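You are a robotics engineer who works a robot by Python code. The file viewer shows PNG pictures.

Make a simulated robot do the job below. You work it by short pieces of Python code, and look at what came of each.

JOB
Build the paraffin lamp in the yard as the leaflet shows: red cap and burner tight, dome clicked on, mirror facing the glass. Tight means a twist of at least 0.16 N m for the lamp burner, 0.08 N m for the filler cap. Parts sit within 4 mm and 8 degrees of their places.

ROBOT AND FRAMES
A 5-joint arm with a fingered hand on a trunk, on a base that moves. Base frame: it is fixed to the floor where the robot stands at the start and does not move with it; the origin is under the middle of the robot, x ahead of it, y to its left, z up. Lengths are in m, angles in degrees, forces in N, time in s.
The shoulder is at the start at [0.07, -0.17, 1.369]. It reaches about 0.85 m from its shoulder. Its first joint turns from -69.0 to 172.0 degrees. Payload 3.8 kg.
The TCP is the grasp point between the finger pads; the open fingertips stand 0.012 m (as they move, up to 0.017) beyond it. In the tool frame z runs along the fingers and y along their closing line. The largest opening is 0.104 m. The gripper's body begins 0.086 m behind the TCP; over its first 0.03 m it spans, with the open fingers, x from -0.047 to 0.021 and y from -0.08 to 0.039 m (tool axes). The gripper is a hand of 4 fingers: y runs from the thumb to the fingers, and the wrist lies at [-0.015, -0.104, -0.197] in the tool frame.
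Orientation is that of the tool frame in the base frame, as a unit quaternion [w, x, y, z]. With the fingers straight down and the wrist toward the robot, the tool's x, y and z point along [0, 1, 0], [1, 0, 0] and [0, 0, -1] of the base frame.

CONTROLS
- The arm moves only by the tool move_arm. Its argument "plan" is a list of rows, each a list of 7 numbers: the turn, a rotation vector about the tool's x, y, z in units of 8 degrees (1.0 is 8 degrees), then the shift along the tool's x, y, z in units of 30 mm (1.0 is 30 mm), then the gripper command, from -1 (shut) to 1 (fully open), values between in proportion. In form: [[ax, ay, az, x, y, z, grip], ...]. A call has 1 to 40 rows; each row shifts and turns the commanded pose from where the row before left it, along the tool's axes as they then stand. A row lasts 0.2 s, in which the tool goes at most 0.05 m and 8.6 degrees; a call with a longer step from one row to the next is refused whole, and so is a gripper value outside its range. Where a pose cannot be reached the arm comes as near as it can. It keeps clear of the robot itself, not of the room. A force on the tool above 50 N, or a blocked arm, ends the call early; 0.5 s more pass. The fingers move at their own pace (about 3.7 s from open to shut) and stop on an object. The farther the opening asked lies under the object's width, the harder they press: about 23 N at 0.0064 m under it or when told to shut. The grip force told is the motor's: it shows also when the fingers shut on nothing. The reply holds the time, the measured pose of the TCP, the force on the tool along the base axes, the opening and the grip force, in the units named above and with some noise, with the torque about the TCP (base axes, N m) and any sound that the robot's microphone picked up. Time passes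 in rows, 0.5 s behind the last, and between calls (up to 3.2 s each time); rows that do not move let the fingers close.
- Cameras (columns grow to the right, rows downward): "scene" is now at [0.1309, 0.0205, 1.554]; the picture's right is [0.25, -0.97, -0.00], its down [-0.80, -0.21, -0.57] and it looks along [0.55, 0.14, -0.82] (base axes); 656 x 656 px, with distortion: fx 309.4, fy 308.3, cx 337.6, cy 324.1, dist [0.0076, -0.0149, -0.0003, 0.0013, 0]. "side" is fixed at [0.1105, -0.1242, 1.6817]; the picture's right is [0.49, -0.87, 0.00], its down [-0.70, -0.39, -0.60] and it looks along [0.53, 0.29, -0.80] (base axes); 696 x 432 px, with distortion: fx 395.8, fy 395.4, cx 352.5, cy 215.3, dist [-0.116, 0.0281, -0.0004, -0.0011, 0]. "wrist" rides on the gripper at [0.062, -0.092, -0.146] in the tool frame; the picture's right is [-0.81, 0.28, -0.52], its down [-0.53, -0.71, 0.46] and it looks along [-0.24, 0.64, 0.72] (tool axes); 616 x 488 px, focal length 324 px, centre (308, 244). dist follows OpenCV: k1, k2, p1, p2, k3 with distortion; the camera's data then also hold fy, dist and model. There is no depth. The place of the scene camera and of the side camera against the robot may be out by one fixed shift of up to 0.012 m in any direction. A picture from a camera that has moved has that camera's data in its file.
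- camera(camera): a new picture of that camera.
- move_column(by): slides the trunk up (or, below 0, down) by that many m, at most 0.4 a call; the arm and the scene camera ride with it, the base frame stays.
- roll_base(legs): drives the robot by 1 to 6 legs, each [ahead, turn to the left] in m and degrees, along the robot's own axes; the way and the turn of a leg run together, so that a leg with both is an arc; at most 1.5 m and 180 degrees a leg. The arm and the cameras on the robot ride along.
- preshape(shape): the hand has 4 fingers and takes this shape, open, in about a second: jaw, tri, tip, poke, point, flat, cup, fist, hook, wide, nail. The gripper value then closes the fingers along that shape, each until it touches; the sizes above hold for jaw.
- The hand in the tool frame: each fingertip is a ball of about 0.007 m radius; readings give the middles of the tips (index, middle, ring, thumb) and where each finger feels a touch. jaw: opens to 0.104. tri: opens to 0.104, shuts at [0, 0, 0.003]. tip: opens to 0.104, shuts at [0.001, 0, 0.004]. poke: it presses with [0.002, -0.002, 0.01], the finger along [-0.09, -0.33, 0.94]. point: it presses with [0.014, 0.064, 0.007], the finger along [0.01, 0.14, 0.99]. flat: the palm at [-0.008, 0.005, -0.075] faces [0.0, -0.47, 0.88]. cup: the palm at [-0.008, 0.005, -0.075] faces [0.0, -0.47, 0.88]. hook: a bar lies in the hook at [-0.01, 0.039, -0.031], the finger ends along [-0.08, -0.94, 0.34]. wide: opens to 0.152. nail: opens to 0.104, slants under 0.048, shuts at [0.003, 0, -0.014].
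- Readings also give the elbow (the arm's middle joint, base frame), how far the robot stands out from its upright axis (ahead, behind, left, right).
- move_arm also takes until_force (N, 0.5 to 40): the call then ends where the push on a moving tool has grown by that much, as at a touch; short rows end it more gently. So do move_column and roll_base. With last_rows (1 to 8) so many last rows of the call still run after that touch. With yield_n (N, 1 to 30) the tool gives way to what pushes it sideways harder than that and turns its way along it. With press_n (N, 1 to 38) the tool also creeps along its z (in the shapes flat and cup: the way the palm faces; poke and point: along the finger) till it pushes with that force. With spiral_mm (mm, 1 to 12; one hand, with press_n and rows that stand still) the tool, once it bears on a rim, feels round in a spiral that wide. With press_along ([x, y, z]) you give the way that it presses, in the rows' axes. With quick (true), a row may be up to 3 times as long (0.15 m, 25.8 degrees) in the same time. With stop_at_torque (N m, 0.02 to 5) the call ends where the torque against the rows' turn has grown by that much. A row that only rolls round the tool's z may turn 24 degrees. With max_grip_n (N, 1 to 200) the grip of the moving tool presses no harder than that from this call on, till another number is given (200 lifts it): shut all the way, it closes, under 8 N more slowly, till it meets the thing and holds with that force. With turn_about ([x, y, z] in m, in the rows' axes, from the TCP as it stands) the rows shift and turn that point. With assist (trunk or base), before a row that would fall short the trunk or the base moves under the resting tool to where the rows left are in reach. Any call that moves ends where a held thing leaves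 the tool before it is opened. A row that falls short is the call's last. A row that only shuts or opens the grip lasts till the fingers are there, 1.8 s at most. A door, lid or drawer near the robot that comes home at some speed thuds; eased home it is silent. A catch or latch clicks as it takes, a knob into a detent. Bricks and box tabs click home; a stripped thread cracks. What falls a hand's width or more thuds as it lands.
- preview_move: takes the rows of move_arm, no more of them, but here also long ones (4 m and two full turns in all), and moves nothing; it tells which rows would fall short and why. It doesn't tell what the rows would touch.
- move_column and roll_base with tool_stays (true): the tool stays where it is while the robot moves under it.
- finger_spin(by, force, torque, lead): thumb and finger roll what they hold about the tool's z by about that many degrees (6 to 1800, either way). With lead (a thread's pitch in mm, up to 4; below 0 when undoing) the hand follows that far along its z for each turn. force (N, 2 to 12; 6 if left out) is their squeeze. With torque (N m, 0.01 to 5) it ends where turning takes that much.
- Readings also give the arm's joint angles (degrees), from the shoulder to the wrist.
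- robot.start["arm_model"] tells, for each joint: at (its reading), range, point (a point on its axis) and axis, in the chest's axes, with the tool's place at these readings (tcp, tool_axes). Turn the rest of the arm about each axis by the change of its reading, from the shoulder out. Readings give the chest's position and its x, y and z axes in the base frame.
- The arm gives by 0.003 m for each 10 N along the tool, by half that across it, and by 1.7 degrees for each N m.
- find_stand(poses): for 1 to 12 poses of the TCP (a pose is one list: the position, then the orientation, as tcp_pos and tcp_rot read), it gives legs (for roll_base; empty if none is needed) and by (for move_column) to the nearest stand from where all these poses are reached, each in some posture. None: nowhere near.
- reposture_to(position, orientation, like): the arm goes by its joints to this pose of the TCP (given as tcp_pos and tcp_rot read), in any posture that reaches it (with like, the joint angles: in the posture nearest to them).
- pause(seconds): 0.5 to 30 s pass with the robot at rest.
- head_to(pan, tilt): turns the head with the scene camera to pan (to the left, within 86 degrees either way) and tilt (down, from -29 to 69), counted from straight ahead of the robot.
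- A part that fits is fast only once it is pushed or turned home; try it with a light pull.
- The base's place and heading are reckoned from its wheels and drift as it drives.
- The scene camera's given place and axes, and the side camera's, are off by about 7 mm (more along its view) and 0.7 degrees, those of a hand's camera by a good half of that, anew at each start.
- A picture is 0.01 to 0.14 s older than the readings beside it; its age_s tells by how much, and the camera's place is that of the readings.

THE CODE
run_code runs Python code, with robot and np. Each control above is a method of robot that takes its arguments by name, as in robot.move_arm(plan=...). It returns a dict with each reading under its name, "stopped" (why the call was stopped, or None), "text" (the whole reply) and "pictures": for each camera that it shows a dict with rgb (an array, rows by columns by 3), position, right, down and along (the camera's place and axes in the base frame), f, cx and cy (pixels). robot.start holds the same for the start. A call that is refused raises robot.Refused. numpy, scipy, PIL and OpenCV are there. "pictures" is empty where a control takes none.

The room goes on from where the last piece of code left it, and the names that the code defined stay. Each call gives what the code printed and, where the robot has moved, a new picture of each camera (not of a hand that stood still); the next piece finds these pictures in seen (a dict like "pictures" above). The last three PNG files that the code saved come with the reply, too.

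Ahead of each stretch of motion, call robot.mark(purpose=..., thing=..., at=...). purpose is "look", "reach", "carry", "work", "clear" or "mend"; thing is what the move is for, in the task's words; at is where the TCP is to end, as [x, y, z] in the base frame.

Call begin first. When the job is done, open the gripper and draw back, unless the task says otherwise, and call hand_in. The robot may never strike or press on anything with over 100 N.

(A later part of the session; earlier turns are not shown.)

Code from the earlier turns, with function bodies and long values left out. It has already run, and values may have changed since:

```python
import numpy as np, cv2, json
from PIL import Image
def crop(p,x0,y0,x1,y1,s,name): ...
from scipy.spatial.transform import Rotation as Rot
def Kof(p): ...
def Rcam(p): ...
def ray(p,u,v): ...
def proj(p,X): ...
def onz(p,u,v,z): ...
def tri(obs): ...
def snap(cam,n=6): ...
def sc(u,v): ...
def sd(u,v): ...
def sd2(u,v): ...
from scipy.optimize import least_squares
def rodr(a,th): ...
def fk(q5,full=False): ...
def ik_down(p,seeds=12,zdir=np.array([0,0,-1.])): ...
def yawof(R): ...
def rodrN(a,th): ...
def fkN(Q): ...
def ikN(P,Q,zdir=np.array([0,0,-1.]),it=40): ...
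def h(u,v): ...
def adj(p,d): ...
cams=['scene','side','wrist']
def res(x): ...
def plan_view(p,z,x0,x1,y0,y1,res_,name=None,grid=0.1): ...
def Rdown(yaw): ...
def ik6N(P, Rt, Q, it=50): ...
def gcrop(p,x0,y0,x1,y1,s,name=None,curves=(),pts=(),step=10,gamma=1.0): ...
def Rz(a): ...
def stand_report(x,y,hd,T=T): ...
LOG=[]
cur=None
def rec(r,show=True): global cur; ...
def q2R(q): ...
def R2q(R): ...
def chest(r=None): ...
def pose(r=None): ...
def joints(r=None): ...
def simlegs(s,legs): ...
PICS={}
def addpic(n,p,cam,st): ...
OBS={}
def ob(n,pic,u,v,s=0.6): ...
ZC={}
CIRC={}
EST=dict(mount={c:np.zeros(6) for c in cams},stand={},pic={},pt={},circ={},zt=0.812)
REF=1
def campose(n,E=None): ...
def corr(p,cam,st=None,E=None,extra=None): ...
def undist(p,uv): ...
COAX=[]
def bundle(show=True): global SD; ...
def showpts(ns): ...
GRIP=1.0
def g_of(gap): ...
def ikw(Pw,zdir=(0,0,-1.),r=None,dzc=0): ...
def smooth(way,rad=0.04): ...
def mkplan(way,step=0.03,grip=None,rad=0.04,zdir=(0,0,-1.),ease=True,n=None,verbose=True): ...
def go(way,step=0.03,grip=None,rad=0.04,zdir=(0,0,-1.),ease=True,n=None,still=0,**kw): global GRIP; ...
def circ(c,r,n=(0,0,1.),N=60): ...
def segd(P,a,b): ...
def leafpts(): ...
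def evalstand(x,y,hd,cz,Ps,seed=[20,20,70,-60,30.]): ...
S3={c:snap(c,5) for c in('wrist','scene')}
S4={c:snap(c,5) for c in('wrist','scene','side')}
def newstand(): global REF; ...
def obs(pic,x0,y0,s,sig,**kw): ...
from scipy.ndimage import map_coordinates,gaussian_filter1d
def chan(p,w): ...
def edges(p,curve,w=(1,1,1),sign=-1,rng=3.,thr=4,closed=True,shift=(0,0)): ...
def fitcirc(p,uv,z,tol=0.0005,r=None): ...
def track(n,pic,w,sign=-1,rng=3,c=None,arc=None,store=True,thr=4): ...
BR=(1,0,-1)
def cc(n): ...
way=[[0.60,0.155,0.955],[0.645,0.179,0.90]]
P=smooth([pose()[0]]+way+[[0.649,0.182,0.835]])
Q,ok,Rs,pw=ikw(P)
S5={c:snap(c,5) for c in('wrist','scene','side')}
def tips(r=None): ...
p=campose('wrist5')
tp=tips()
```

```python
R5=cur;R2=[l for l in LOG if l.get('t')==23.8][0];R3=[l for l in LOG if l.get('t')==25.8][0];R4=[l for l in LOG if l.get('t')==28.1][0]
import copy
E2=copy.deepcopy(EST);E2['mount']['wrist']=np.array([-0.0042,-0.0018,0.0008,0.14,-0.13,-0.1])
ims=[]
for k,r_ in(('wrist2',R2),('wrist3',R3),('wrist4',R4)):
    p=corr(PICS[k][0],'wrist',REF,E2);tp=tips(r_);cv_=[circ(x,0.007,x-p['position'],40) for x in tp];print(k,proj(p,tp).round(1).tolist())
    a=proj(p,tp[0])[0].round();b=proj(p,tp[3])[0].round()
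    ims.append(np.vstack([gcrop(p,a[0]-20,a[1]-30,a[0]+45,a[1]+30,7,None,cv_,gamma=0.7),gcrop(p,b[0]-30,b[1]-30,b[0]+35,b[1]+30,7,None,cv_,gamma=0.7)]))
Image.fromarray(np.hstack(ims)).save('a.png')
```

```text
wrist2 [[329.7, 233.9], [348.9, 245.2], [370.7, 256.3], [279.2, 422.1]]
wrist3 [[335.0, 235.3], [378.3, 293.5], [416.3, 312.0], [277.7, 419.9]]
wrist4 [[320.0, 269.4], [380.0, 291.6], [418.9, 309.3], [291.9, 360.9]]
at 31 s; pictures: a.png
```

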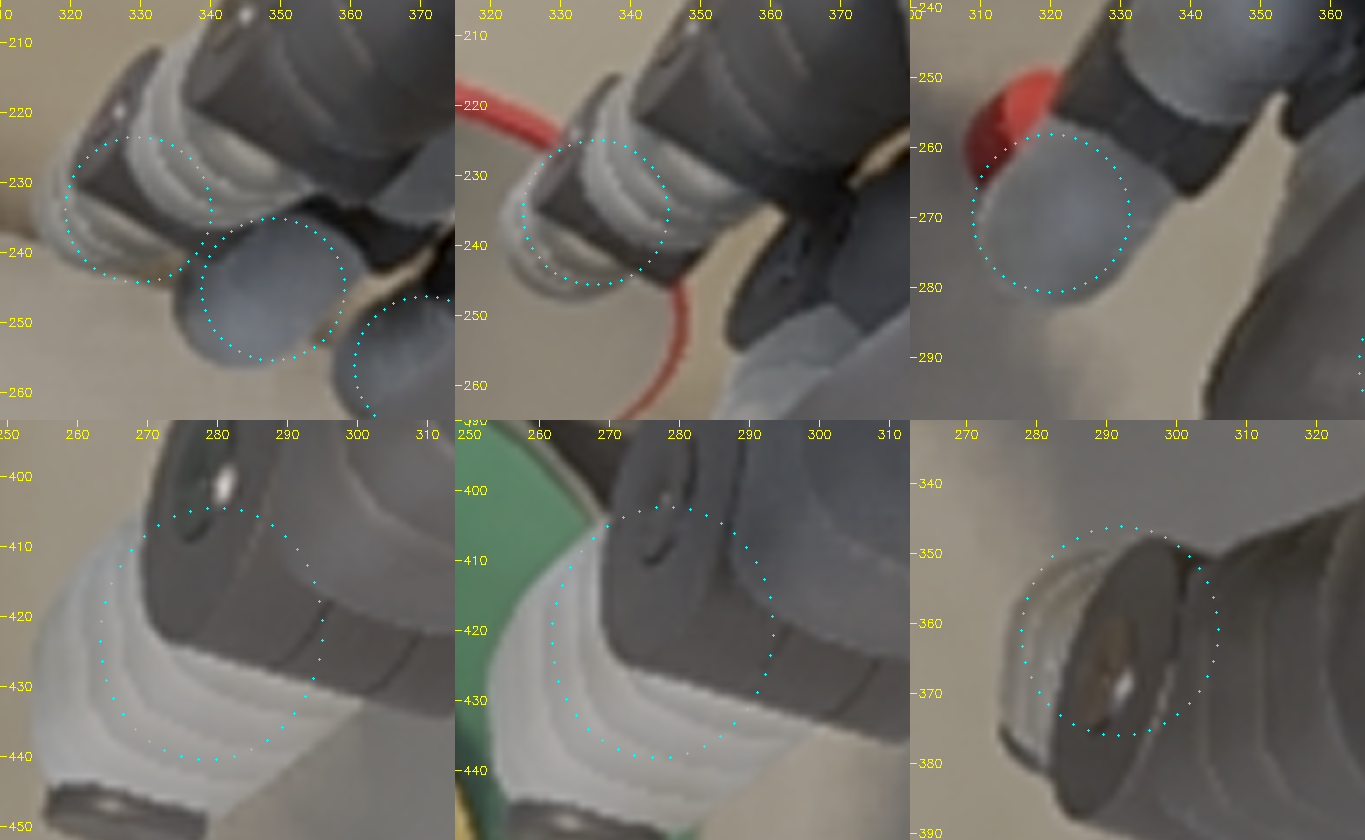

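```python
import inspect
KNOWN=[]  # (pic, point in that picture's own stand frame, u, v, sigma, stand of the point)
KNOWN+=[('wrist4',tips(R4)[0],322,269.5,2,2),('wrist2',tips(R2)[1],346.5,244.5,2.5,1),('wrist3',tips(R3)[0],333.3,234.5,2.5,2),('wrist3',tips(R3)[3],276,424,4,2),('wrist4',tips(R4)[3],291,363,3,2)]
def stx(X,st,E):
    s=E['stand'].get(st)
    if s is None or st==REF: return np.array(X)
    c0=np.array([0.4,0,0]);return Rz(s[2])@(X-c0)+c0+[s[0],s[1],0]
EXTRA=[]
def known_res(E):
    r=[]
    for k,X,u,v,s,st in KNOWN:
        q=campose(k,E);Xc=np.array([q['right'],q['down'],q['along']])@(stx(X,st,E)-q['position'])
        r+=list((Xc[:2]/Xc[2]-undist(q,[(u,v)])[0])*q['f']/s)
    return r
EXTRA.append(known_res)
def bundle(show=True):
    pts=[n for n in OBS if len(OBS[n])>1];pics=list(PICS);sts=sorted({s for _,_,s in PICS.values()}-{REF});cs=list(CIRC)
    for n in pts:
        if n not in EST['pt']: EST['pt'][n]=tri([(campose(k),u,v) for k,(u,v,s) in OBS[n].items()])[0]
    x0=np.concatenate([EST['mount'][c] for c in cams]+[EST['stand'].get(s,np.zeros(3)) for s in sts]+[EST['pic'].get(k,np.zeros(6)) for k in pics]+[EST['pt'][n] for n in pts]+[EST['circ'][n] for n in cs]+[[EST['zt']]])
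    def unpack(x):
        E=dict(mount={},stand={},pic={},pt={},circ={});i=0
        for grp,keys,m in(('mount',cams,6),('stand',sts,3),('pic',pics,6),('pt',pts,3),('circ',cs,4)):
            for k in keys: E[grp][k]=x[i:i+m];i+=m
        E['zt']=x[i];return E
    pre={}
    for k in pics:
        ns=[n for n in pts if k in OBS[n]];p=PICS[k][0]
        pre[k]=(ns,undist(p,[OBS[n][k][:2] for n in ns]) if ns else None,np.array([OBS[n][k][2] for n in ns]),[(n,undist(p,CIRC[n][k])) for n in cs if k in CIRC[n]])
    def f(x,rep=None):
        E=unpack(x);r=[]
        for k in pics:
            q=campose(k,E);R=np.array([q['right'],q['down'],q['along']]);o=q['position'];ns,un,sg,cl=pre[k]
            if ns:
                Xc=(np.array([E['pt'][n] for n in ns])-o)@R.T;e=(Xc[:,:2]/Xc[:,2:]-un)*q['f'];r.append((e/sg[:,None]).ravel())
                if rep is not None: rep+=[(k,n,ee.round(1).tolist()) for n,ee,s in zip(ns,e,sg) if np.abs(ee).max()>2*s]
            for n,u2 in cl:
                c=E['circ'][n];d=u2@R[:2]+R[2];X=o+d*((c[2]-o[2])/d[:,2:])
                v=X[:,:2]-c[:2];v/=np.hypot(v[:,:1],v[:,1:])
                Yc=(c[:3]-o)@R.T+(v*c[3])@R.T[:2];y=Yc[:,:2]/Yc[:,2:]
                Tc=Yc+1e-4*(v[:,::-1]*[-1,1])@R.T[:2];t=Tc[:,:2]/Tc[:,2:]-y;t/=np.hypot(t[:,:1],t[:,1:])
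                e=((y-u2)[:,0]*t[:,1]-(y-u2)[:,1]*t[:,0])*q['f'];r.append(e/0.4*np.sqrt(min(1,6/len(e))))
                if rep is not None and np.sqrt((e**2).mean())>0.5: rep.append((k,n,round(float(np.sqrt((e**2).mean())),2)))
            r.append(E['pic'][k]/[.0003,.0003,.0003,.06,.06,.06])
        for c,s in zip(cams,[(.007,.6),(.008,.6),(.003,.35)]): r.append(E['mount'][c]/np.repeat(s,3))
        for s in sts: r.append(E['stand'][s]/[.02,.02,2])
        r.append([(E['pt'][n][2]-(E['zt'] if z=='T' else z))/.001 for n,z in ZC.items() if n in E['pt']])
        r.append([(E['circ'][n][2]-E['zt'])/.0005 for n,z in ZC.items() if n in E['circ']])
        for a,b,idx in COAX:
            if a in E['circ'] and b in E['circ']: r.append((E['circ'][a][idx]-E['circ'][b][idx])/.0001)
        for fn in EXTRA: r.append(fn(E))
        return np.concatenate(r)
    s=least_squares(f,x0,loss='soft_l1',f_scale=2,x_scale='jac',max_nfev=12,ftol=1e-4);E=unpack(s.x)
    for g in('mount','stand','pic','pt','circ'): EST[g].update(E[g])
    EST['zt']=E['zt'];rep=[];f(s.x,rep)
    global SD
    SD=unpack(np.sqrt(np.diag(np.linalg.pinv(s.jac.T@s.jac,rcond=1e-16))))
    if show:
        print('cost',round(s.cost,1),'zt %.4f (%.1f)'%(E['zt'],SD['zt']*1e3),'stand',E['stand'],'\nmount',E['mount'],'\nbad',rep)
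        for n in cs: print(' circ',n,E['circ'][n],(SD['circ'][n]*1000).round(1))
addpic('scene5',S5['scene'],'scene',2)
obs('wrist5',120,220,5,1,cap=(721,525),dome=(376,934));ob('leafbaseNL','wrist5',306,453.5,1.5)
obs('scene5',390,250,6,.6,dome=(113,490),leafTL=(497,268),glasstop=(748,140),leafbaseNL=(271,605))
for n in('neck','fill','burner','tabNR','tabFR'): ob(n,'scene5',*OBS[n]['scene4'])
bundle(False)
track('capT','wrist5',(1,-1,0),c=[*EST['pt']['cap'],0.0115],arc=(-60,100))
track('capT','wrist5',(1,-1,0),c=[*EST['pt']['cap'],0.0115],arc=(-60,100))
track('capB','wrist5',(1,-1,0),c=[*EST['pt']['cap'][:2],EST['zt'],0.0115],arc=(115,270));ZC['capB']='T';COAX.append(('capT','capB',[0,1,3]))
track('domeT','wrist5',(1,1,1),c=[*EST['pt']['dome'],0.009])
bundle();showpts('cap dome burner mirror neck fill slot leafTL tabNL');print(np.round(known_res(EST),1))
p=campose('wrist5');gcrop(p,120,220,400,460,5,'a.png',[circ(x,0.007,x-p['position']) for x in tips()]+[cc(n) for n in CIRC],step=20,gamma=.7);
```

```text
capT wrist5 [0.6548 0.188  0.8268 0.0132] 32
  capT wrist5 [0.6548 0.188  0.8268 0.0132] 32
  capB wrist5 [0.659  0.1886 0.8193 0.014 ] 12
  domeT wrist5 [0.586  0.1587 0.8535 0.0095] 72
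cost 51.8 zt 0.8203 (2.9) stand {0: array([-0.0153,  0.0018,  1.0027]), 1: array([ 0.0011,  0.0011, -0.0094])} 
mount {'scene': array([ 0.011 ,  0.0062,  0.0047,  0.0172, -0.476 , -0.3061]), 'side': array([ 0.0068, -0.0024,  0.001 ,  0.1109,  0.276 ,  0.1474]), 'wrist': array([-0.0029, -0.0009,  0.0034,  0.2522, -0.1264, -0.1565])} 
bad []
 circ neckO [ 0.3991 -0.0696  0.9212  0.0182] [1.3 1.  3.5 0.2]
 circ fillO [ 0.3736 -0.1055  0.9098  0.0077] [1.1 0.9 4.8 0.1]
 circ burnO [0.4556 0.1201 0.9021 0.0292] [1.2 1.3 2.7 0.4]
 circ capT [0.6572 0.1885 0.8236 0.013 ] [1.9 0.9 3.3 0.4]
 circ capB [0.6572 0.1885 0.8208 0.013 ] [1.9 0.9 3.  0.4]
 circ domeT [0.586  0.1587 0.8536 0.0095] [ 311154.6   35854.1 1205863.1   60353.4]
  cap [0.6544 0.1879 0.8268] [4.5 1.5 7.9]
  dome [0.5859 0.1586 0.8536] [1.3 0.9 2.7]
  burner [0.4549 0.1189 0.9013] [1.4 1.5 3.1]
  mirror [0.3808 0.1017 0.9601] [1.8 2.4 3.9]
  neck [ 0.398  -0.0702  0.9236] [1.2 1.  2.9]
  fill [ 0.3733 -0.1053  0.9076] [1.1 1.  2.8]
  slot [ 0.3935 -0.0031  0.8949] [1.3 1.4 3.5]
  leafTL [0.6517 0.0592 1.0878] [2.2 1.8 2.7]
  tabNL [0.2567 0.1782 0.8202] [1.5 2.  2.9]
[-1.8 -0.3  0.3  0.1  0.1  0.1 -0.5 -0.5 -0.6 -0.5]
at 31 s; pictures: a.png
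```

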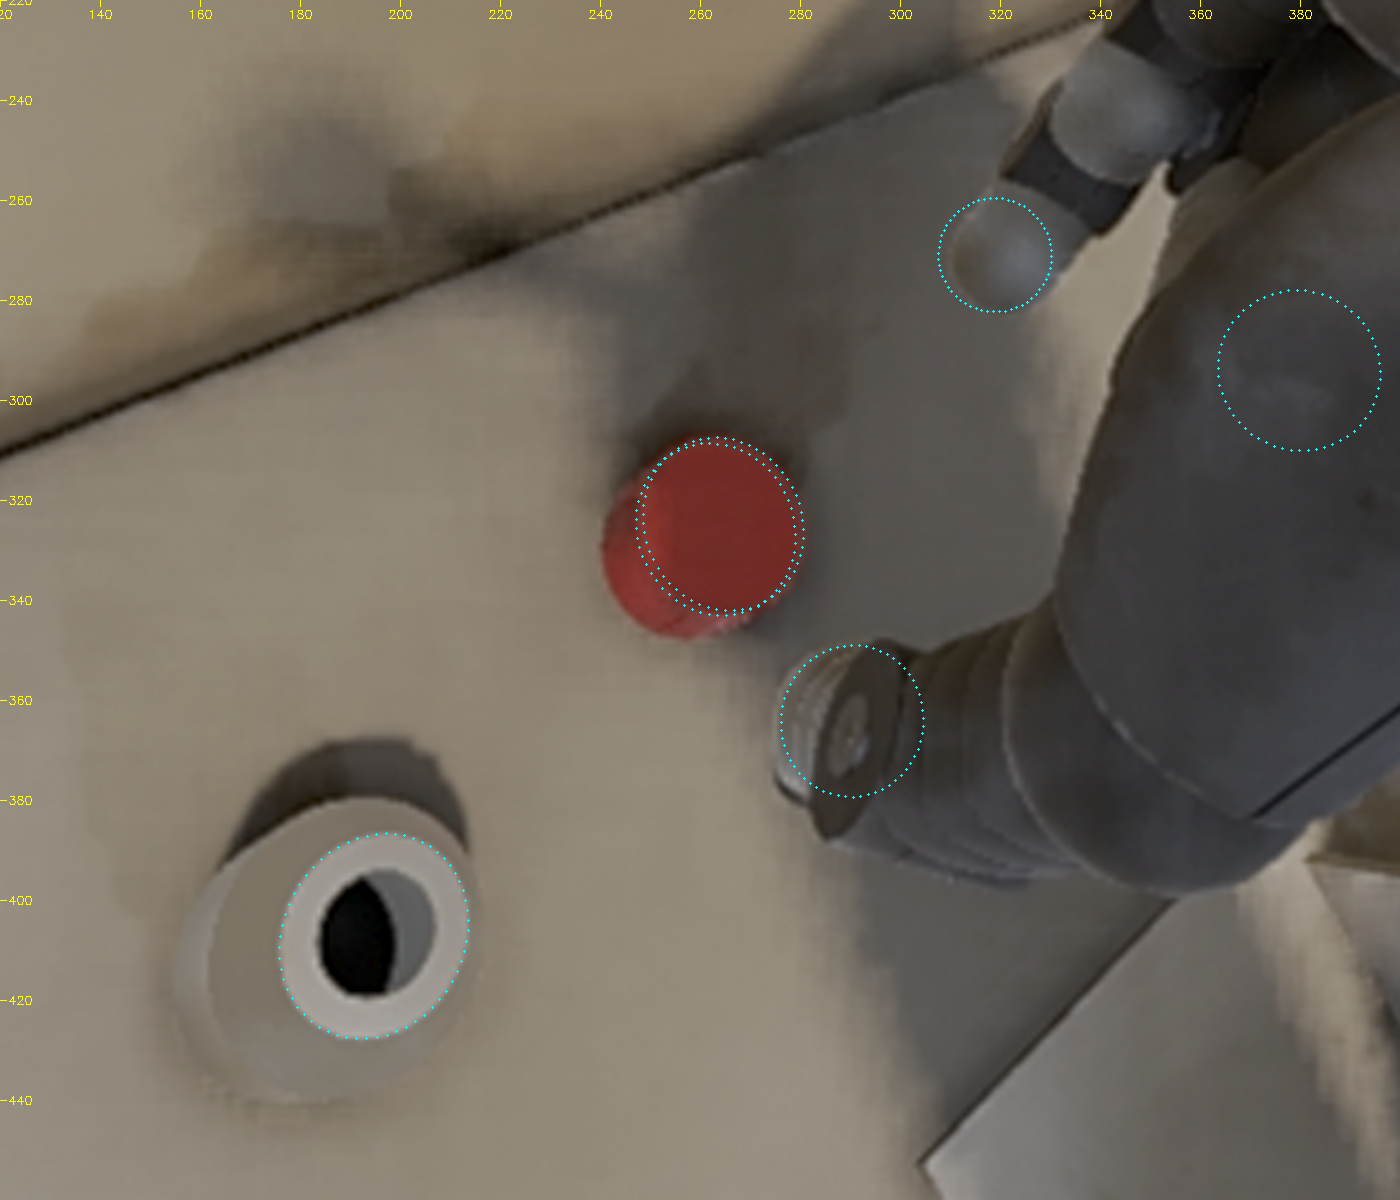

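```python
del OBS['cap']
p=campose('wrist5');b=onz(p,256.3,330.8,EST['zt'])
EST['circ']['capB']=track('capB','wrist5',(1,-1,0),c=[*b,0.0125],arc=(125,265),rng=2)
track('domeT','wrist4',(1,1,1),sign=0,arc=(-70,100),rng=1.5,thr=1,store=False)
del CIRC['domeT']
bundle();showpts('dome leafbaseNL')
p=campose('wrist5');gcrop(p,200,280,320,380,7,'a.png',[cc(n) for n in CIRC],step=20,gamma=.7)
gcrop(campose('wrist4'),290,230,350,290,8,'b.png',[cc(n) for n in CIRC],step=20,gamma=.7)
for uv in[(120,311),(230,265),(330,226)]: print(onz(p,*uv,EST['zt']))
```

```text
capB wrist5 [0.6504 0.1868 0.8203 0.0123] 28
  domeT wrist4 [0.5862 0.1584 0.8536 0.0094] 35
cost 51.6 zt 0.8181 (2.9) stand {0: array([-0.0153,  0.0018,  1.0013]), 1: array([ 0.0011,  0.001 , -0.0104])} 
mount {'scene': array([ 0.011 ,  0.0062,  0.0047,  0.0128, -0.476 , -0.3086]), 'side': array([ 0.0068, -0.0024,  0.001 ,  0.1074,  0.2719,  0.1466]), 'wrist': array([-0.0029, -0.0009,  0.0034,  0.2484, -0.128 , -0.1611])} 
bad []
 circ neckO [ 0.3991 -0.0696  0.9212  0.0182] [1.3 1.  3.5 0.2]
 circ fillO [ 0.3736 -0.1055  0.9098  0.0077] [1.1 0.9 4.8 0.1]
 circ burnO [0.4556 0.1201 0.902  0.0292] [1.2 1.3 2.7 0.4]
 circ capT [0.6531 0.1876 0.8293 0.0135] [1.9 0.9 3.3 0.4]
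 circ capB [0.6531 0.1875 0.8179 0.0135] [1.9 0.9 3.  0.4]
  dome [0.5861 0.1587 0.8533] [1.3 0.9 2.7]
  leafbaseNL [0.65   0.1    0.8229] [1.7 1.1 2.9]
[0.5706 0.2286 0.8181]
[0.6511 0.2423 0.8181]
[0.7732 0.2602 0.8181]
at 31 s; pictures: a.png, b.png
```

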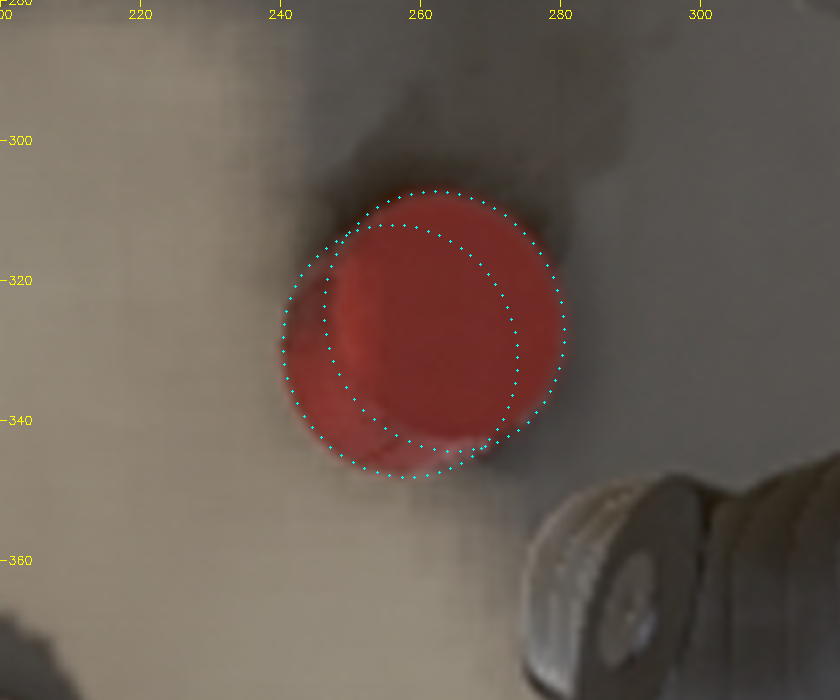

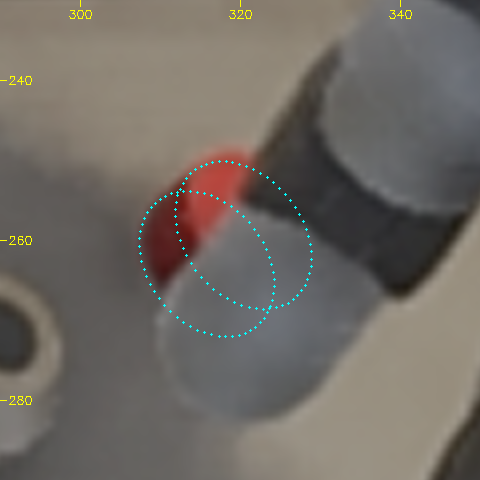

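```python
for n in('capT','capB'): del CIRC[n]
bundle(False)
robot.mark(purpose='reach',thing='red cap',at=[0.651,0.187,0.834])
go([[0.6508,0.187,0.852]],step=0.015)
S6={c:snap(c,5) for c in('wrist',)};R6=cur
addpic('wrist6',S6['wrist'],'wrist',2)
p=campose('wrist6');gcrop(p,150,220,400,488,5,'a.png',[circ([0.6505,0.187,0.835],0.0126),circ([0.6505,0.187,0.820],0.0126),cc('domeT')],step=20,gamma=.6);
```

```text
rows 6 end q [ 30.  31.  44. -51.  47.] yaw 48.1
t: 32.6 | tcp_pos: [0.6516, 0.1877, 0.8541] | tcp_rot: [-0.001, 0.355, 0.935, 0.003] | wrist_force: [0.6, -0.1, -0.1] | ft_torque: [0.01, 0.01, 0.02] | finger_gap: 0.0447 | gripper_force: 0.1 | shape: tip | fingertips: [[0.0003, 0.0301, 0.0047], [-0.009, -0.004, -0.0472], [-0.0247, -0.0073, -0.0553], [-0.0002, -0.0308, 0.0025]] | joint angles: [29.7, 30.6, 0.0, 44.4, 0.0, -50.4, 47.2] | joints allow a turn about the tool's z of: [0.0, 0.0] | robot x, y, heading: [0.2847, -0.4967, 105.3] | chest position: [0.2819, -0.4942, 1.3693] | head pan, tilt: [-25.0, 50.0]
   stopped: None err mm [0.8 0.7 2.1] z axis [ 0.0003  0.0063 -1.    ] yaw 48.4
at 33 s; pictures: scene, wrist, side, a.png
```

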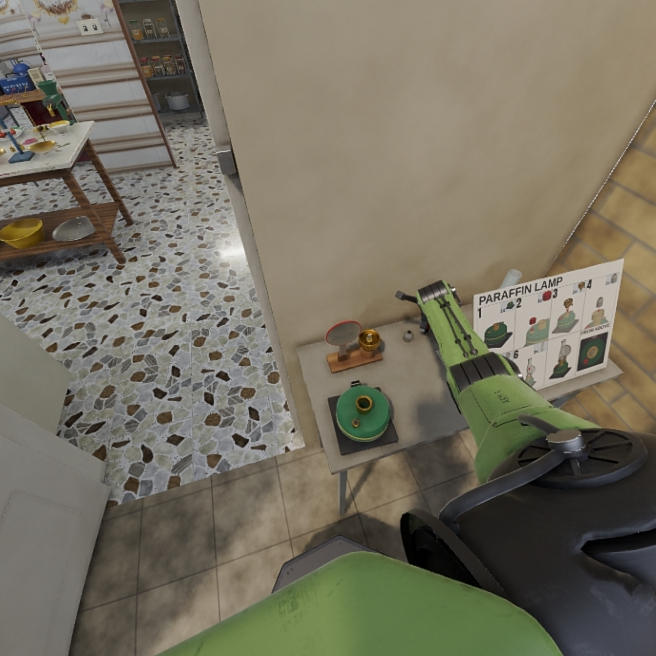

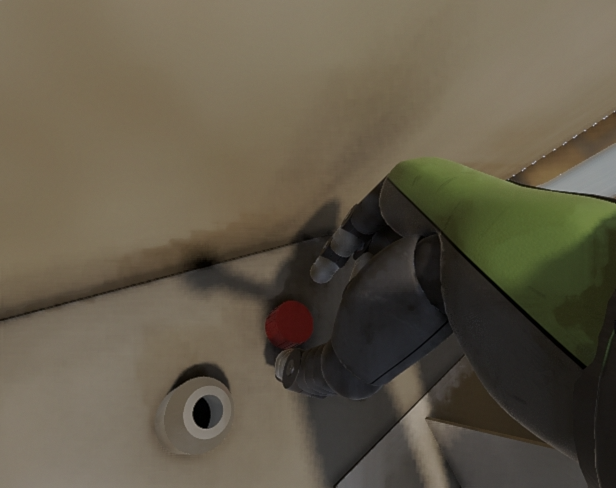

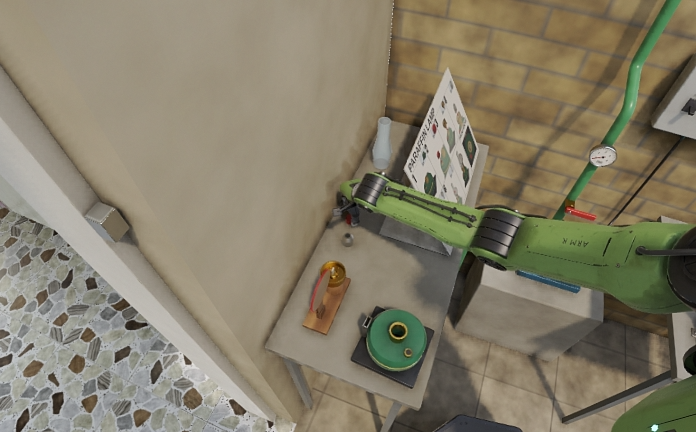

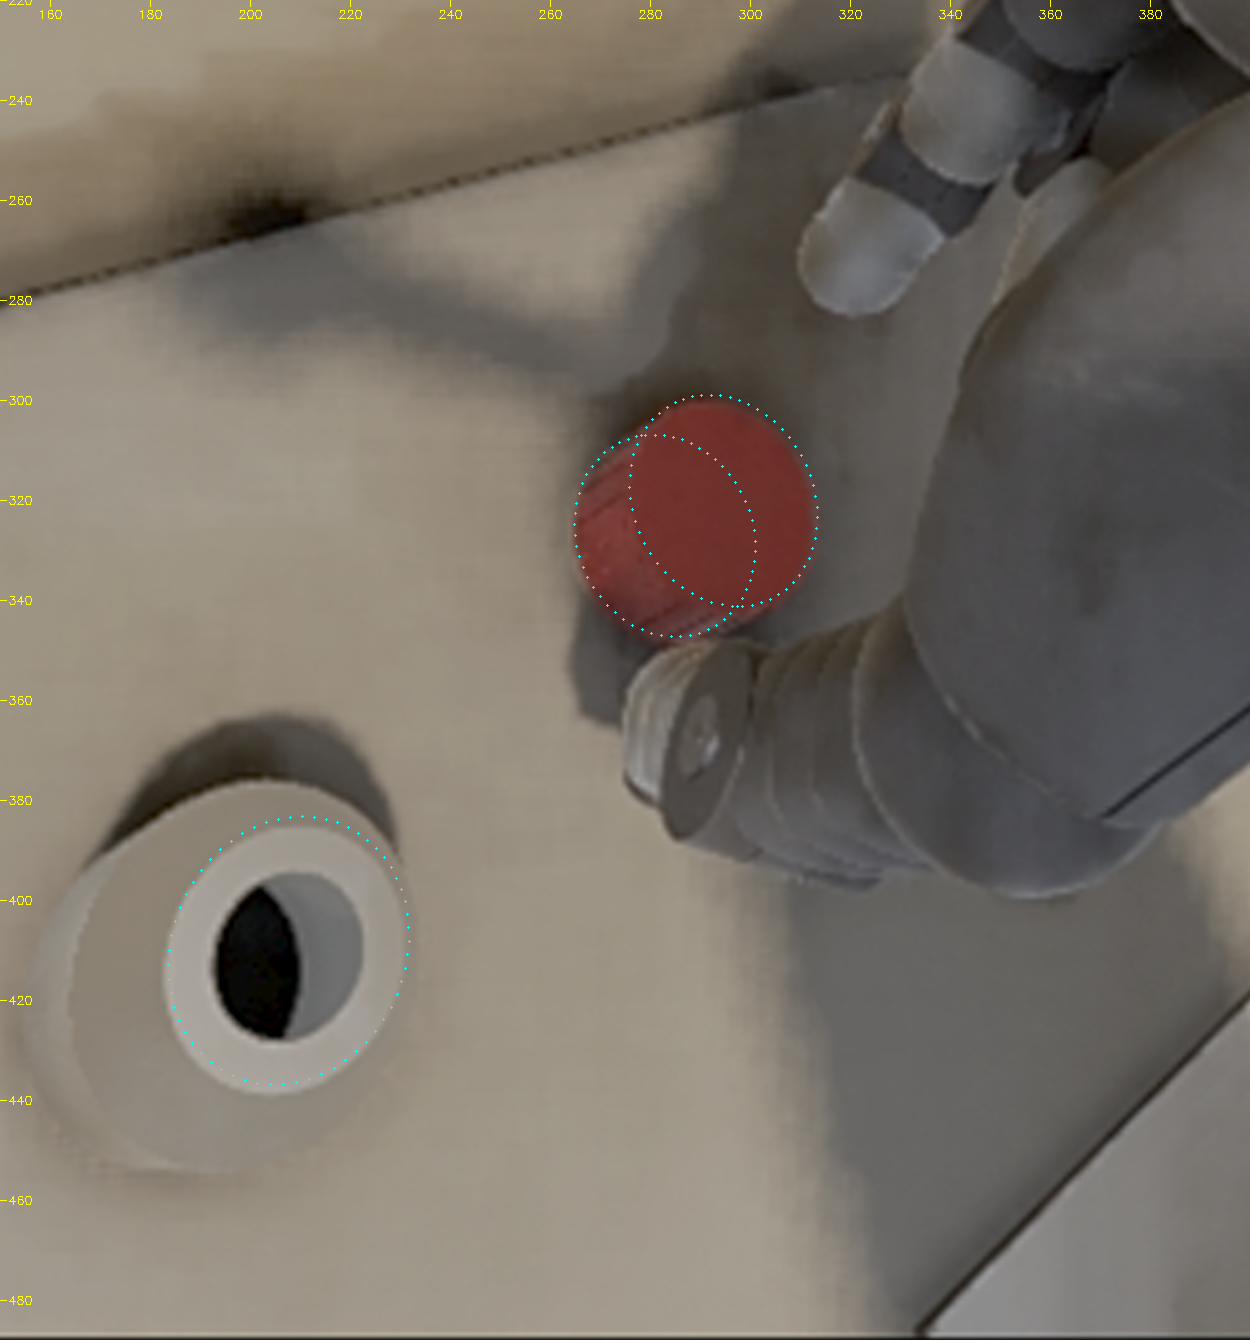

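```python
def cmdpos():
    # where rows start from (read off previews, nothing moves)
    p,R=pose();acc=[]
    for k in range(6):
        d=np.ones(3)*k*0.001/6;s=R.T@d/0.03
        f=np.array(robot.preview_move(plan=[[0,0,0,*s.tolist(),GRIP]])['fingertips at the last pose, as now bent (base frame)'])
        acc.append((f-np.array(cur['fingertips'])@R.T).mean(0)-d)
    return np.mean(acc,0)
print('cmd - measured',(cmdpos()-pose()[0])*1000)
track('domeT','wrist6',(1,1,1),thr=1.5);track('domeT','wrist5',(1,1,1));track('domeT','wrist4',(1,1,1),sign=0,arc=(-70,100),rng=1.5,thr=1)
bundle()
print(onz(campose('wrist6'),294.5,320.8,0.835),onz(campose('wrist5'),264.2,325,0.835))
go([[0.6507,0.1863,0.828]],step=0.003,ease=False,until_force=2)
```

```text
cmd - measured [-0.5527  0.0194 -0.0012]
  domeT wrist6 [0.5855 0.1581 0.8536 0.0094] 72
  domeT wrist5 [0.5861 0.1587 0.8536 0.0095] 72
  domeT wrist4 [0.5861 0.1584 0.8536 0.0094] 35
cost 49.7 zt 0.8186 (2.9) stand {0: array([-0.0152,  0.0019,  1.0056]), 1: array([ 0.0011,  0.0011, -0.0078])} 
mount {'scene': array([ 0.0116,  0.0059,  0.0053, -0.0287, -0.505 , -0.2847]), 'side': array([ 0.0076, -0.0028,  0.0016,  0.0613,  0.2375,  0.1729]), 'wrist': array([-0.0026, -0.001 ,  0.0038,  0.18  , -0.1974, -0.1649])} 
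bad []
 circ neckO [ 0.3992 -0.0696  0.9209  0.0182] [1.3 1.  3.5 0.2]
 circ fillO [ 0.3737 -0.1055  0.9095  0.0077] [1.1 0.9 4.7 0.1]
 circ burnO [0.4558 0.1201 0.9014 0.0292] [1.2 1.3 2.7 0.4]
 circ domeT [0.5862 0.1584 0.8529 0.0095] [1.2 0.7 2.2 0.1]
[0.6501 0.1866 0.835 ] [0.65   0.1867 0.835 ]
rows 9 end q [ 32.  29.  35. -42.  44.] yaw 51.3
t: 35.0 | tcp_pos: [0.6514, 0.1863, 0.832] | tcp_rot: [0.002, 0.334, 0.943, -0.001] | wrist_force: [0.3, 0.3, 0.5] | ft_torque: [0.03, 0.01, 0.02] | finger_gap: 0.0452 | gripper_force: 0.1 | shape: tip | fingertips: [[0.0003, 0.0301, 0.0047], [-0.009, -0.004, -0.0472], [-0.0247, -0.0073, -0.0553], [-0.0002, -0.0308, 0.0025]] | touch: [[0.002, 0.0315, 0.0119], -, -, -] | joint angles: [31.5, 29.7, 0.0, 37.2, 0.0, -44.1, 44.2] | joints allow a turn about the tool's z of: [0.0, 0.0] | robot x, y, heading: [0.2847, -0.4967, 105.3] | chest position: [0.2819, -0.4945, 1.3692] | head pan, tilt: [-25.0, 50.0] | stopped in row 9: the force on the tool changed by as much as was asked; the commanded pose now lies on the row's line, as far along as the tool got
   stopped: stopped in row 9: the force on the tool changed by as much as was asked; the commanded pose now lies on the row's line, as far along as the tool got err mm [0.7 0.  4. ] z axis [ 0.0031 -0.0032 -1.    ] yaw 51.0
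at 35 s; pictures: scene, wrist, side
```

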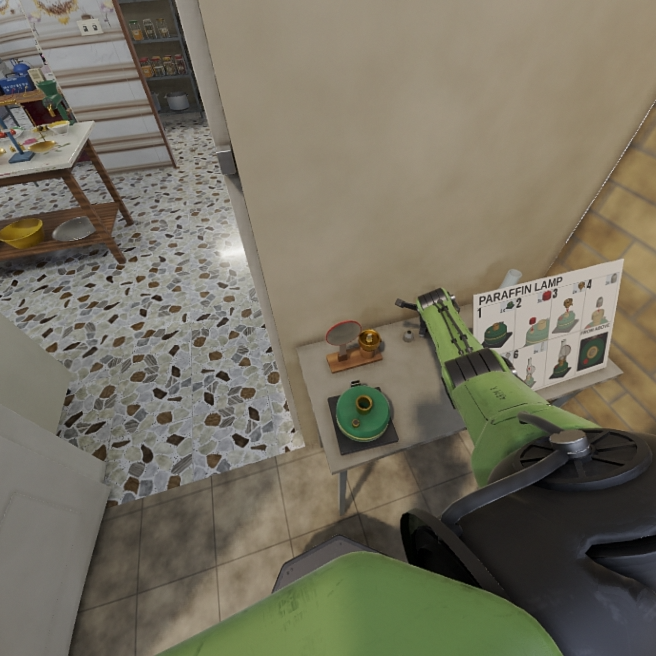

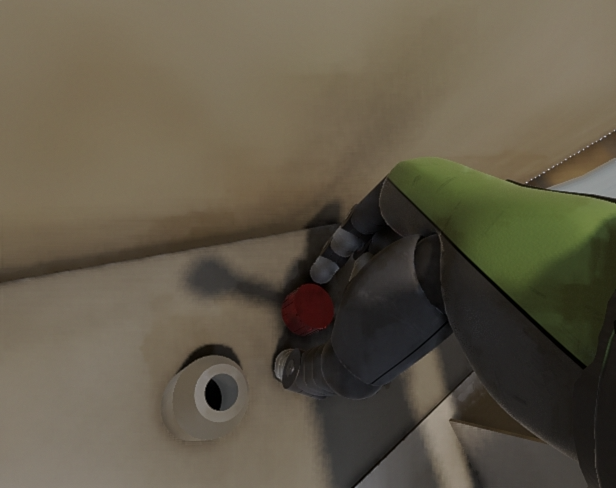

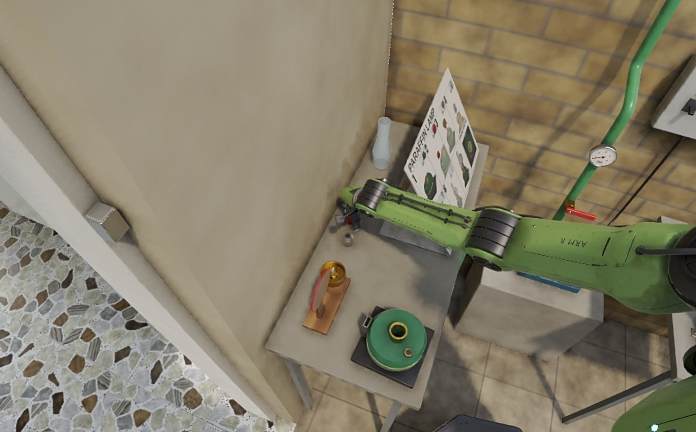

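```python
EXTRA.append(lambda E:[(E['zt']-0.8201)/0.0005])
S7={c:snap(c,5) for c in('wrist',)};R7=cur
addpic('wrist7',S7['wrist'],'wrist',2);track('domeT','wrist7',(1,1,1),thr=1.5,rng=4)
bundle()
def intool(X,r=None):
    p,R=pose(r);return (np.array(X)-p)@R
p=campose('wrist7');c=onz(campose('wrist6'),294.5,320.8,0.835);print(c,intool(c))
gcrop(p,250,240,370,400,8,'a.png',[circ(c,0.0126),circ(c-[0,0,.015],0.0126)]+[circ(x,0.007,x-p['position']) for x in tips()],step=20,gamma=.55);
```

```text
domeT wrist7 [0.5863 0.158  0.8529 0.0095] 70
cost 50.7 zt 0.8200 (0.5) stand {0: array([-0.0151,  0.0019,  1.019 ]), 1: array([ 0.001 ,  0.0011, -0.0052])} 
mount {'scene': array([ 0.0116,  0.0059,  0.0055, -0.0204, -0.498 , -0.2818]), 'side': array([ 0.0075, -0.0029,  0.0019,  0.0599,  0.2579,  0.1735]), 'wrist': array([-0.0025, -0.0011,  0.0035,  0.1796, -0.1772, -0.1796])} 
bad []
 circ neckO [ 0.3992 -0.0697  0.9216  0.0181] [1.2 0.9 3.2 0.2]
 circ fillO [ 0.3737 -0.1056  0.91    0.0077] [1.  0.9 4.5 0.1]
 circ burnO [0.4557 0.1199 0.9021 0.0292] [1.  1.3 2.3 0.4]
 circ domeT [0.5861 0.1582 0.8535 0.0095] [1.  0.7 1.8 0.1]
[0.6503 0.1864 0.835 ] [ 0.0009 -0.0006 -0.003 ]
at 35 s; pictures: a.png
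```

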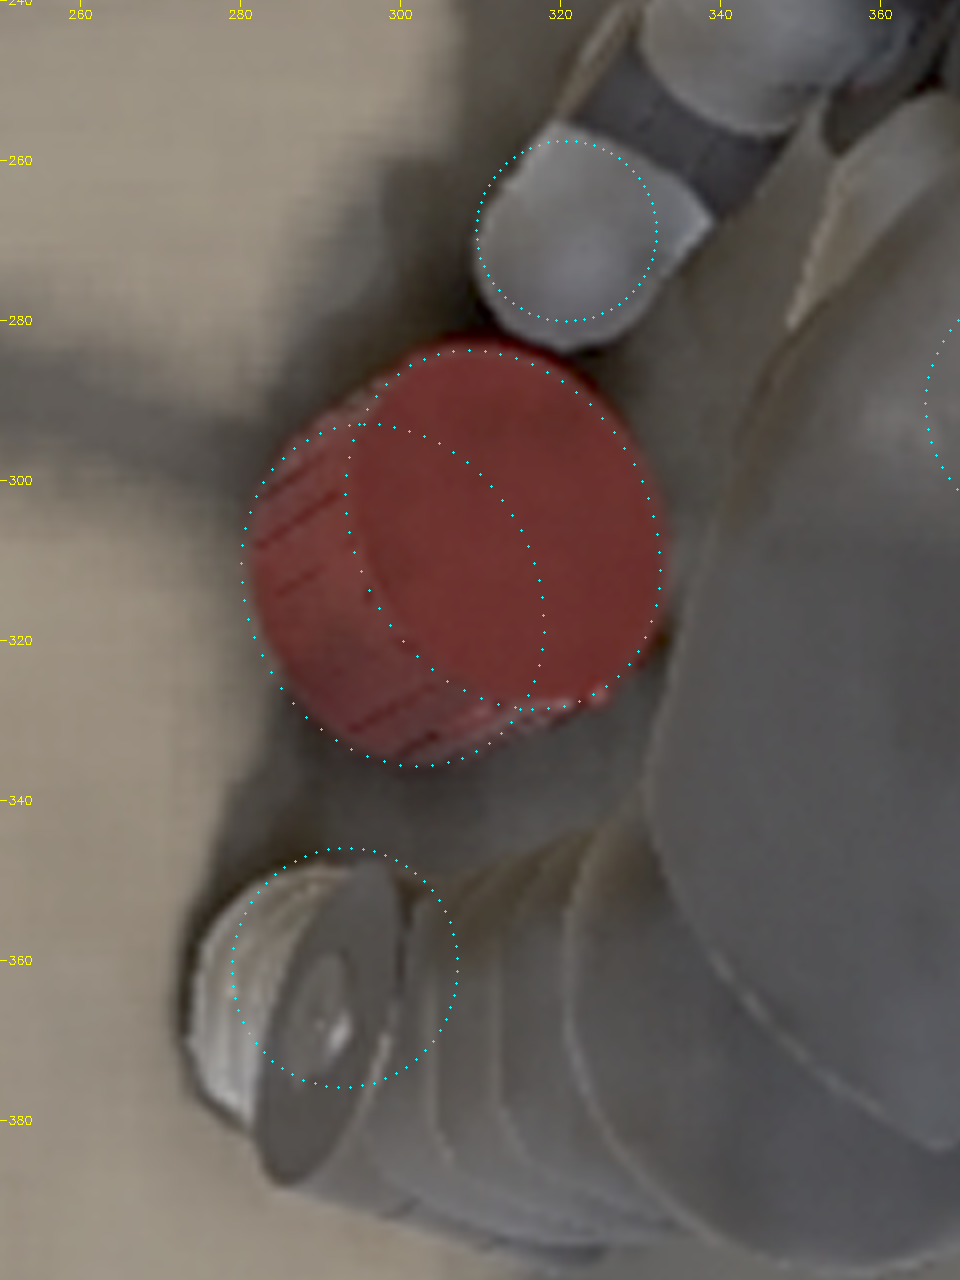

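```python
def camtool(pic,r):
    p,R=pose(r);return R.T@(pic['position']-p),R.T@Rcam(pic).T
for k,r_ in(('wrist0',robot.start),('wrist2',R2),('wrist3',R3),('wrist4',R4),('wrist5',R5),('wrist6',R6),('wrist7',R7)):
    a,b=camtool(PICS[k][0],r_);print(k,a,np.degrees(Rot.from_matrix(b).as_rotvec()).round(2))
CT=camtool(robot.start['pictures']['wrist'],dict(tcp_pos=robot.start['tcp_pos'],tcp_rot=robot.start['tcp_rot']))
def toolof(pic):
    R=Rcam(pic).T@CT[1].T;return pic['position']-R@CT[0],R
def refresh():
    global cur
    p,R=toolof(snap('wrist',2));cur=dict(cur,tcp_pos=p.tolist(),tcp_rot=R2q(R))
refresh();print(pose()[0],intool(c))
def grip(g,rows=1,**kw):
    global GRIP
    GRIP=g;r=rec(robot.move_arm(plan=[[0,0,0,0,0,0,g]]*rows,**kw));print('   stopped:',r['stopped']);return r
go([[c[0],c[1],0.8338]],ease=False,grip=g_of(0.033))
grip(-1,3,max_grip_n=7)
```

```text
wrist0 [ 0.0626 -0.0926 -0.1474] [-33.45  48.5  142.41]
wrist2 [ 0.0619 -0.0929 -0.1459] [-33.33  48.19 142.47]
wrist3 [ 0.0611 -0.0935 -0.1463] [-33.38  48.17 142.45]
wrist4 [ 0.0587 -0.0923 -0.1473] [-33.18  48.34 142.36]
wrist5 [ 0.0605 -0.0917 -0.1478] [-33.37  48.36 142.43]
wrist6 [ 0.0618 -0.0927 -0.1463] [-33.48  48.21 142.59]
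wrist7 [ 0.0615 -0.094  -0.1476] [-33.41  48.33 142.58]
[0.6512 0.1841 0.8319] [ 0.0021  0.0012 -0.0031]
rows 1 end q [ 32.  30.  37. -44.  44.] yaw 50.7
t: 35.6 | tcp_pos: [0.65, 0.188, 0.8342] | tcp_rot: [0.001, 0.334, 0.943, -0.002] | wrist_force: [0.6, 0.1, 0.3] | ft_torque: [0.01, -0.01, 0.01] | finger_gap: 0.0373 | gripper_force: 7.5 | shape: tip | fingertips: [[0.0006, 0.0227, 0.0026], [-0.009, -0.004, -0.0472], [-0.0247, -0.0073, -0.0553], [-0.0012, -0.0237, 0.0038]] | joint angles: [32.1, 29.6, 0.0, 36.7, 0.0, -44.2, 43.9] | joints allow a turn about the tool's z of: [0.0, 0.0] | robot x, y, heading: [0.2847, -0.4967, 105.3] | chest position: [0.2819, -0.4943, 1.3692] | head pan, tilt: [-25.0, 50.0]
   stopped: None err mm [-0.3  1.6  0.4] z axis [ 0.0005 -0.0044 -1.    ] yaw 51.0
t: 37.3 | tcp_pos: [0.6501, 0.1879, 0.8342] | tcp_rot: [0.001, 0.334, 0.943, -0.001] | wrist_force: [0.2, 0.9, -0.2] | mean force: [-0.17, 0.0, -0.04] | ft_torque: [0.0, -0.03, 0.02] | finger_gap: 0.0216 | gripper_force: 2.9 | shape: tip | fingertips: [[-0.0002, 0.0175, 0.0044], [-0.0083, -0.0045, -0.056], [-0.025, -0.0057, -0.064], [0.0002, -0.0167, 0.0032]] | touch: [[-0.0012, 0.0128, 0.003], -, -, [-0.0001, -0.0114, 0.0021]] | joint angles: [32.1, 29.6, 0.0, 36.7, 0.0, -44.2, 43.8] | joints allow a turn about the tool's z of: [0.0, 0.0] | robot x, y, heading: [0.2847, -0.4967, 105.3] | chest position: [0.282, -0.4943, 1.3693] | head pan, tilt: [-25.0, 50.0]
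   stopped: None
at 37 s; pictures: scene, wrist, side
```

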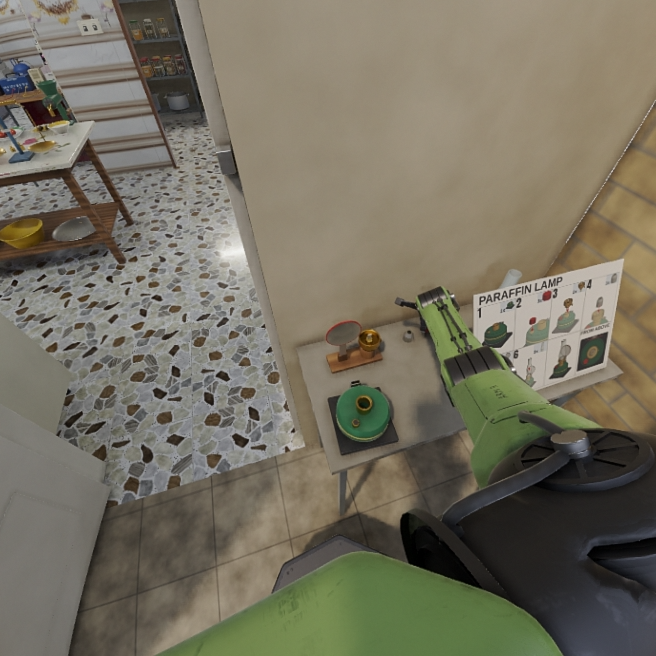

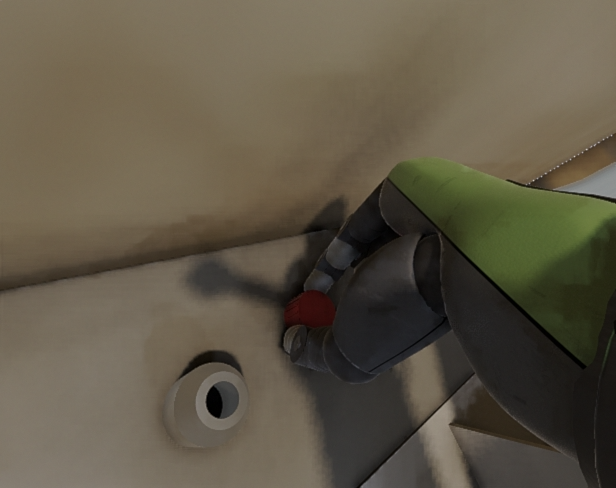

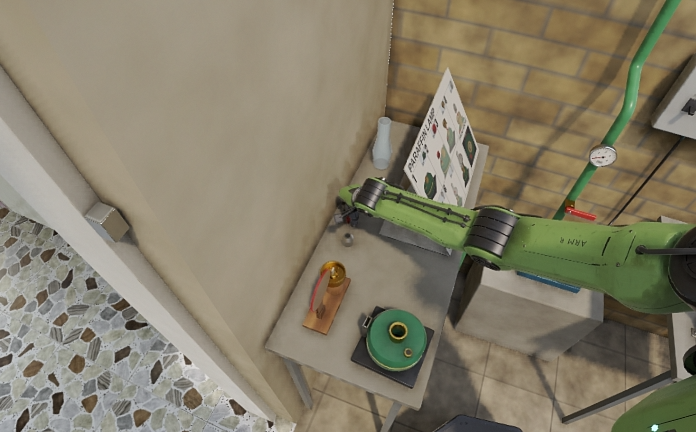

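```python
CT=(np.array([0.0615,-0.0926,-0.1468]),Rot.from_rotvec(np.radians([-33.39,48.3,142.47])).as_matrix())
def tipsp(k,r_):
    p,R=toolof(PICS[k][0] if isinstance(k,str) else k);return [p+R@np.array(f) for f in r_['fingertips']]
KNOWN[:]=[('wrist4',tipsp('wrist4',R4)[0],321.5,270.5,2,2),('wrist2',tipsp('wrist2',R2)[1],346,245,2.5,1),('wrist3',tipsp('wrist3',R3)[0],333,235,2.5,2),('wrist3',tipsp('wrist3',R3)[3],275,425,4,2),('wrist4',tipsp('wrist4',R4)[3],291,363,3,2)]
S8=snap('wrist',4);refresh()
robot.mark(purpose='carry',thing='red cap',at=[0.3737,-0.1056,0.925])
p0=pose()[0]
way=[p0+[0,0,0.06],[0.56,0.10,0.955],[0.43,-0.04,0.965],[0.378,-0.104,0.955]]
P=smooth([p0]+way,0.04);Q,ok,Rs,pw=ikw(P);print(ok.all(),min(segd(leafpts(),p[2],p[3]).min() for p in pw),Q[-1],pw[-1])
pl=mkplan(way);print(robot.preview_move(plan=pl)['text'])
```

```text
True 0.06964659821348831 [-19.9244   9.5259 138.6546 -82.4294  14.9852] [[ 0.36   -0.4004  1.3694]
 [ 0.4266 -0.3821  1.3694]
 [ 0.5036 -0.4504  1.0444]
 [ 0.4035 -0.2063  1.1522]
 [ 0.3997 -0.1734  1.1083]]
rows 18 end q [-20.  10. 139. -82.  15.] yaw 96.6
every row is in reach
fingertips at the last pose, as now bent (base frame): [[0.375, -0.085, 0.95], [0.385, -0.107, 1.01], [0.402, -0.107, 1.018], [0.379, -0.12, 0.95]]
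at 37 s; pictures: scene, wrist, side
```

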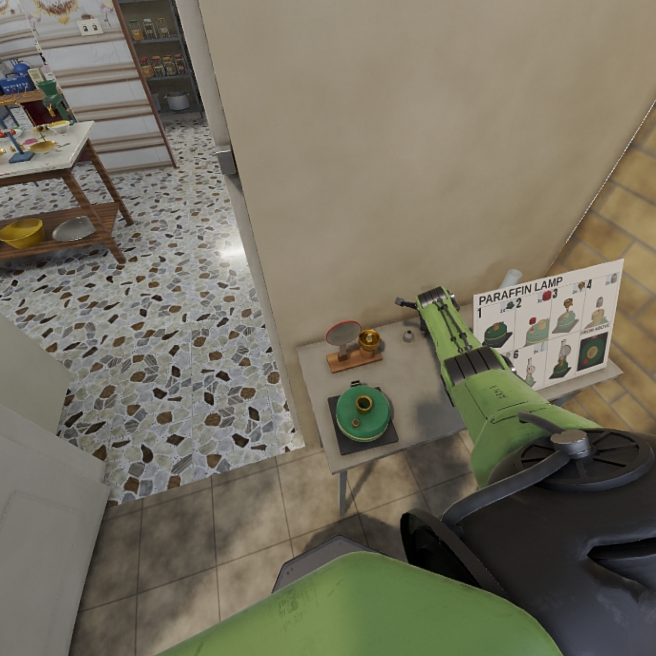

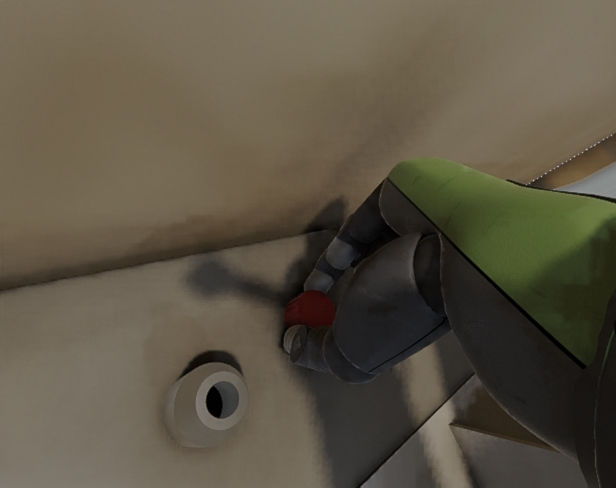

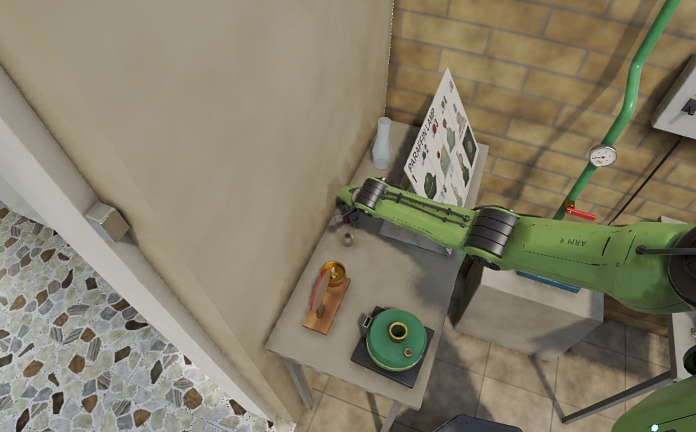

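```python
go(way,max_grip_n=8)
NP=[9]
def look(scene=False,n=5):
    k='wrist%d'%NP[0];p=snap('wrist',n);addpic(k,p,'wrist',REF)
    global cur
    a,R=toolof(p);cur=dict(cur,tcp_pos=a.tolist(),tcp_rot=R2q(R));print(k,'tool by camera',a,'z',R[:,2],'yaw %.1f'%yawof(R))
    if scene: addpic('scene%d'%NP[0],snap('scene',n),'scene',REF)
    NP[0]+=1;return k
k=look();p=campose(k)
gcrop(p,150,200,400,440,5,'a.png',[cc(n) for n in CIRC]+[circ(x,0.007,x-p['position']) for x in tips()[::3]],step=20,gamma=.7);
```

```text
rows 18 end q [-20.  10. 139. -82.  15.] yaw 96.6
t: 41.4 | tcp_pos: [0.3781, -0.1025, 0.9543] | tcp_rot: [0.0, -0.059, 0.998, 0.002] | wrist_force: [0.0, -0.1, -0.7] | ft_torque: [-0.02, -0.02, 0.03] | finger_gap: 0.0204 | gripper_force: 3.9 | shape: tip | fingertips: [[-0.0002, 0.0175, 0.0044], [-0.0083, -0.0045, -0.056], [-0.0252, -0.0058, -0.0615], [0.0002, -0.0167, 0.0032]] | touch: [[-0.0006, 0.0127, 0.0027], -, -, [-0.0006, -0.0114, 0.0021]] | joint angles: [-20.1, 9.6, 0.0, 138.5, 0.0, -81.8, 15.0] | joints allow a turn about the tool's z of: [0.0, 0.0] | robot x, y, heading: [0.2847, -0.4967, 105.3] | chest position: [0.2819, -0.4946, 1.3693] | head pan, tilt: [-25.0, 50.0]
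   stopped: None err mm [ 0.1  1.5 -0.7] z axis [-0.0002  0.004  -1.    ] yaw 96.8
wrist9 tool by camera [ 0.3763 -0.1032  0.9537] z [-0.0001  0.0058 -1.    ] yaw 96.6
at 41 s; pictures: scene, wrist, side, a.png
```

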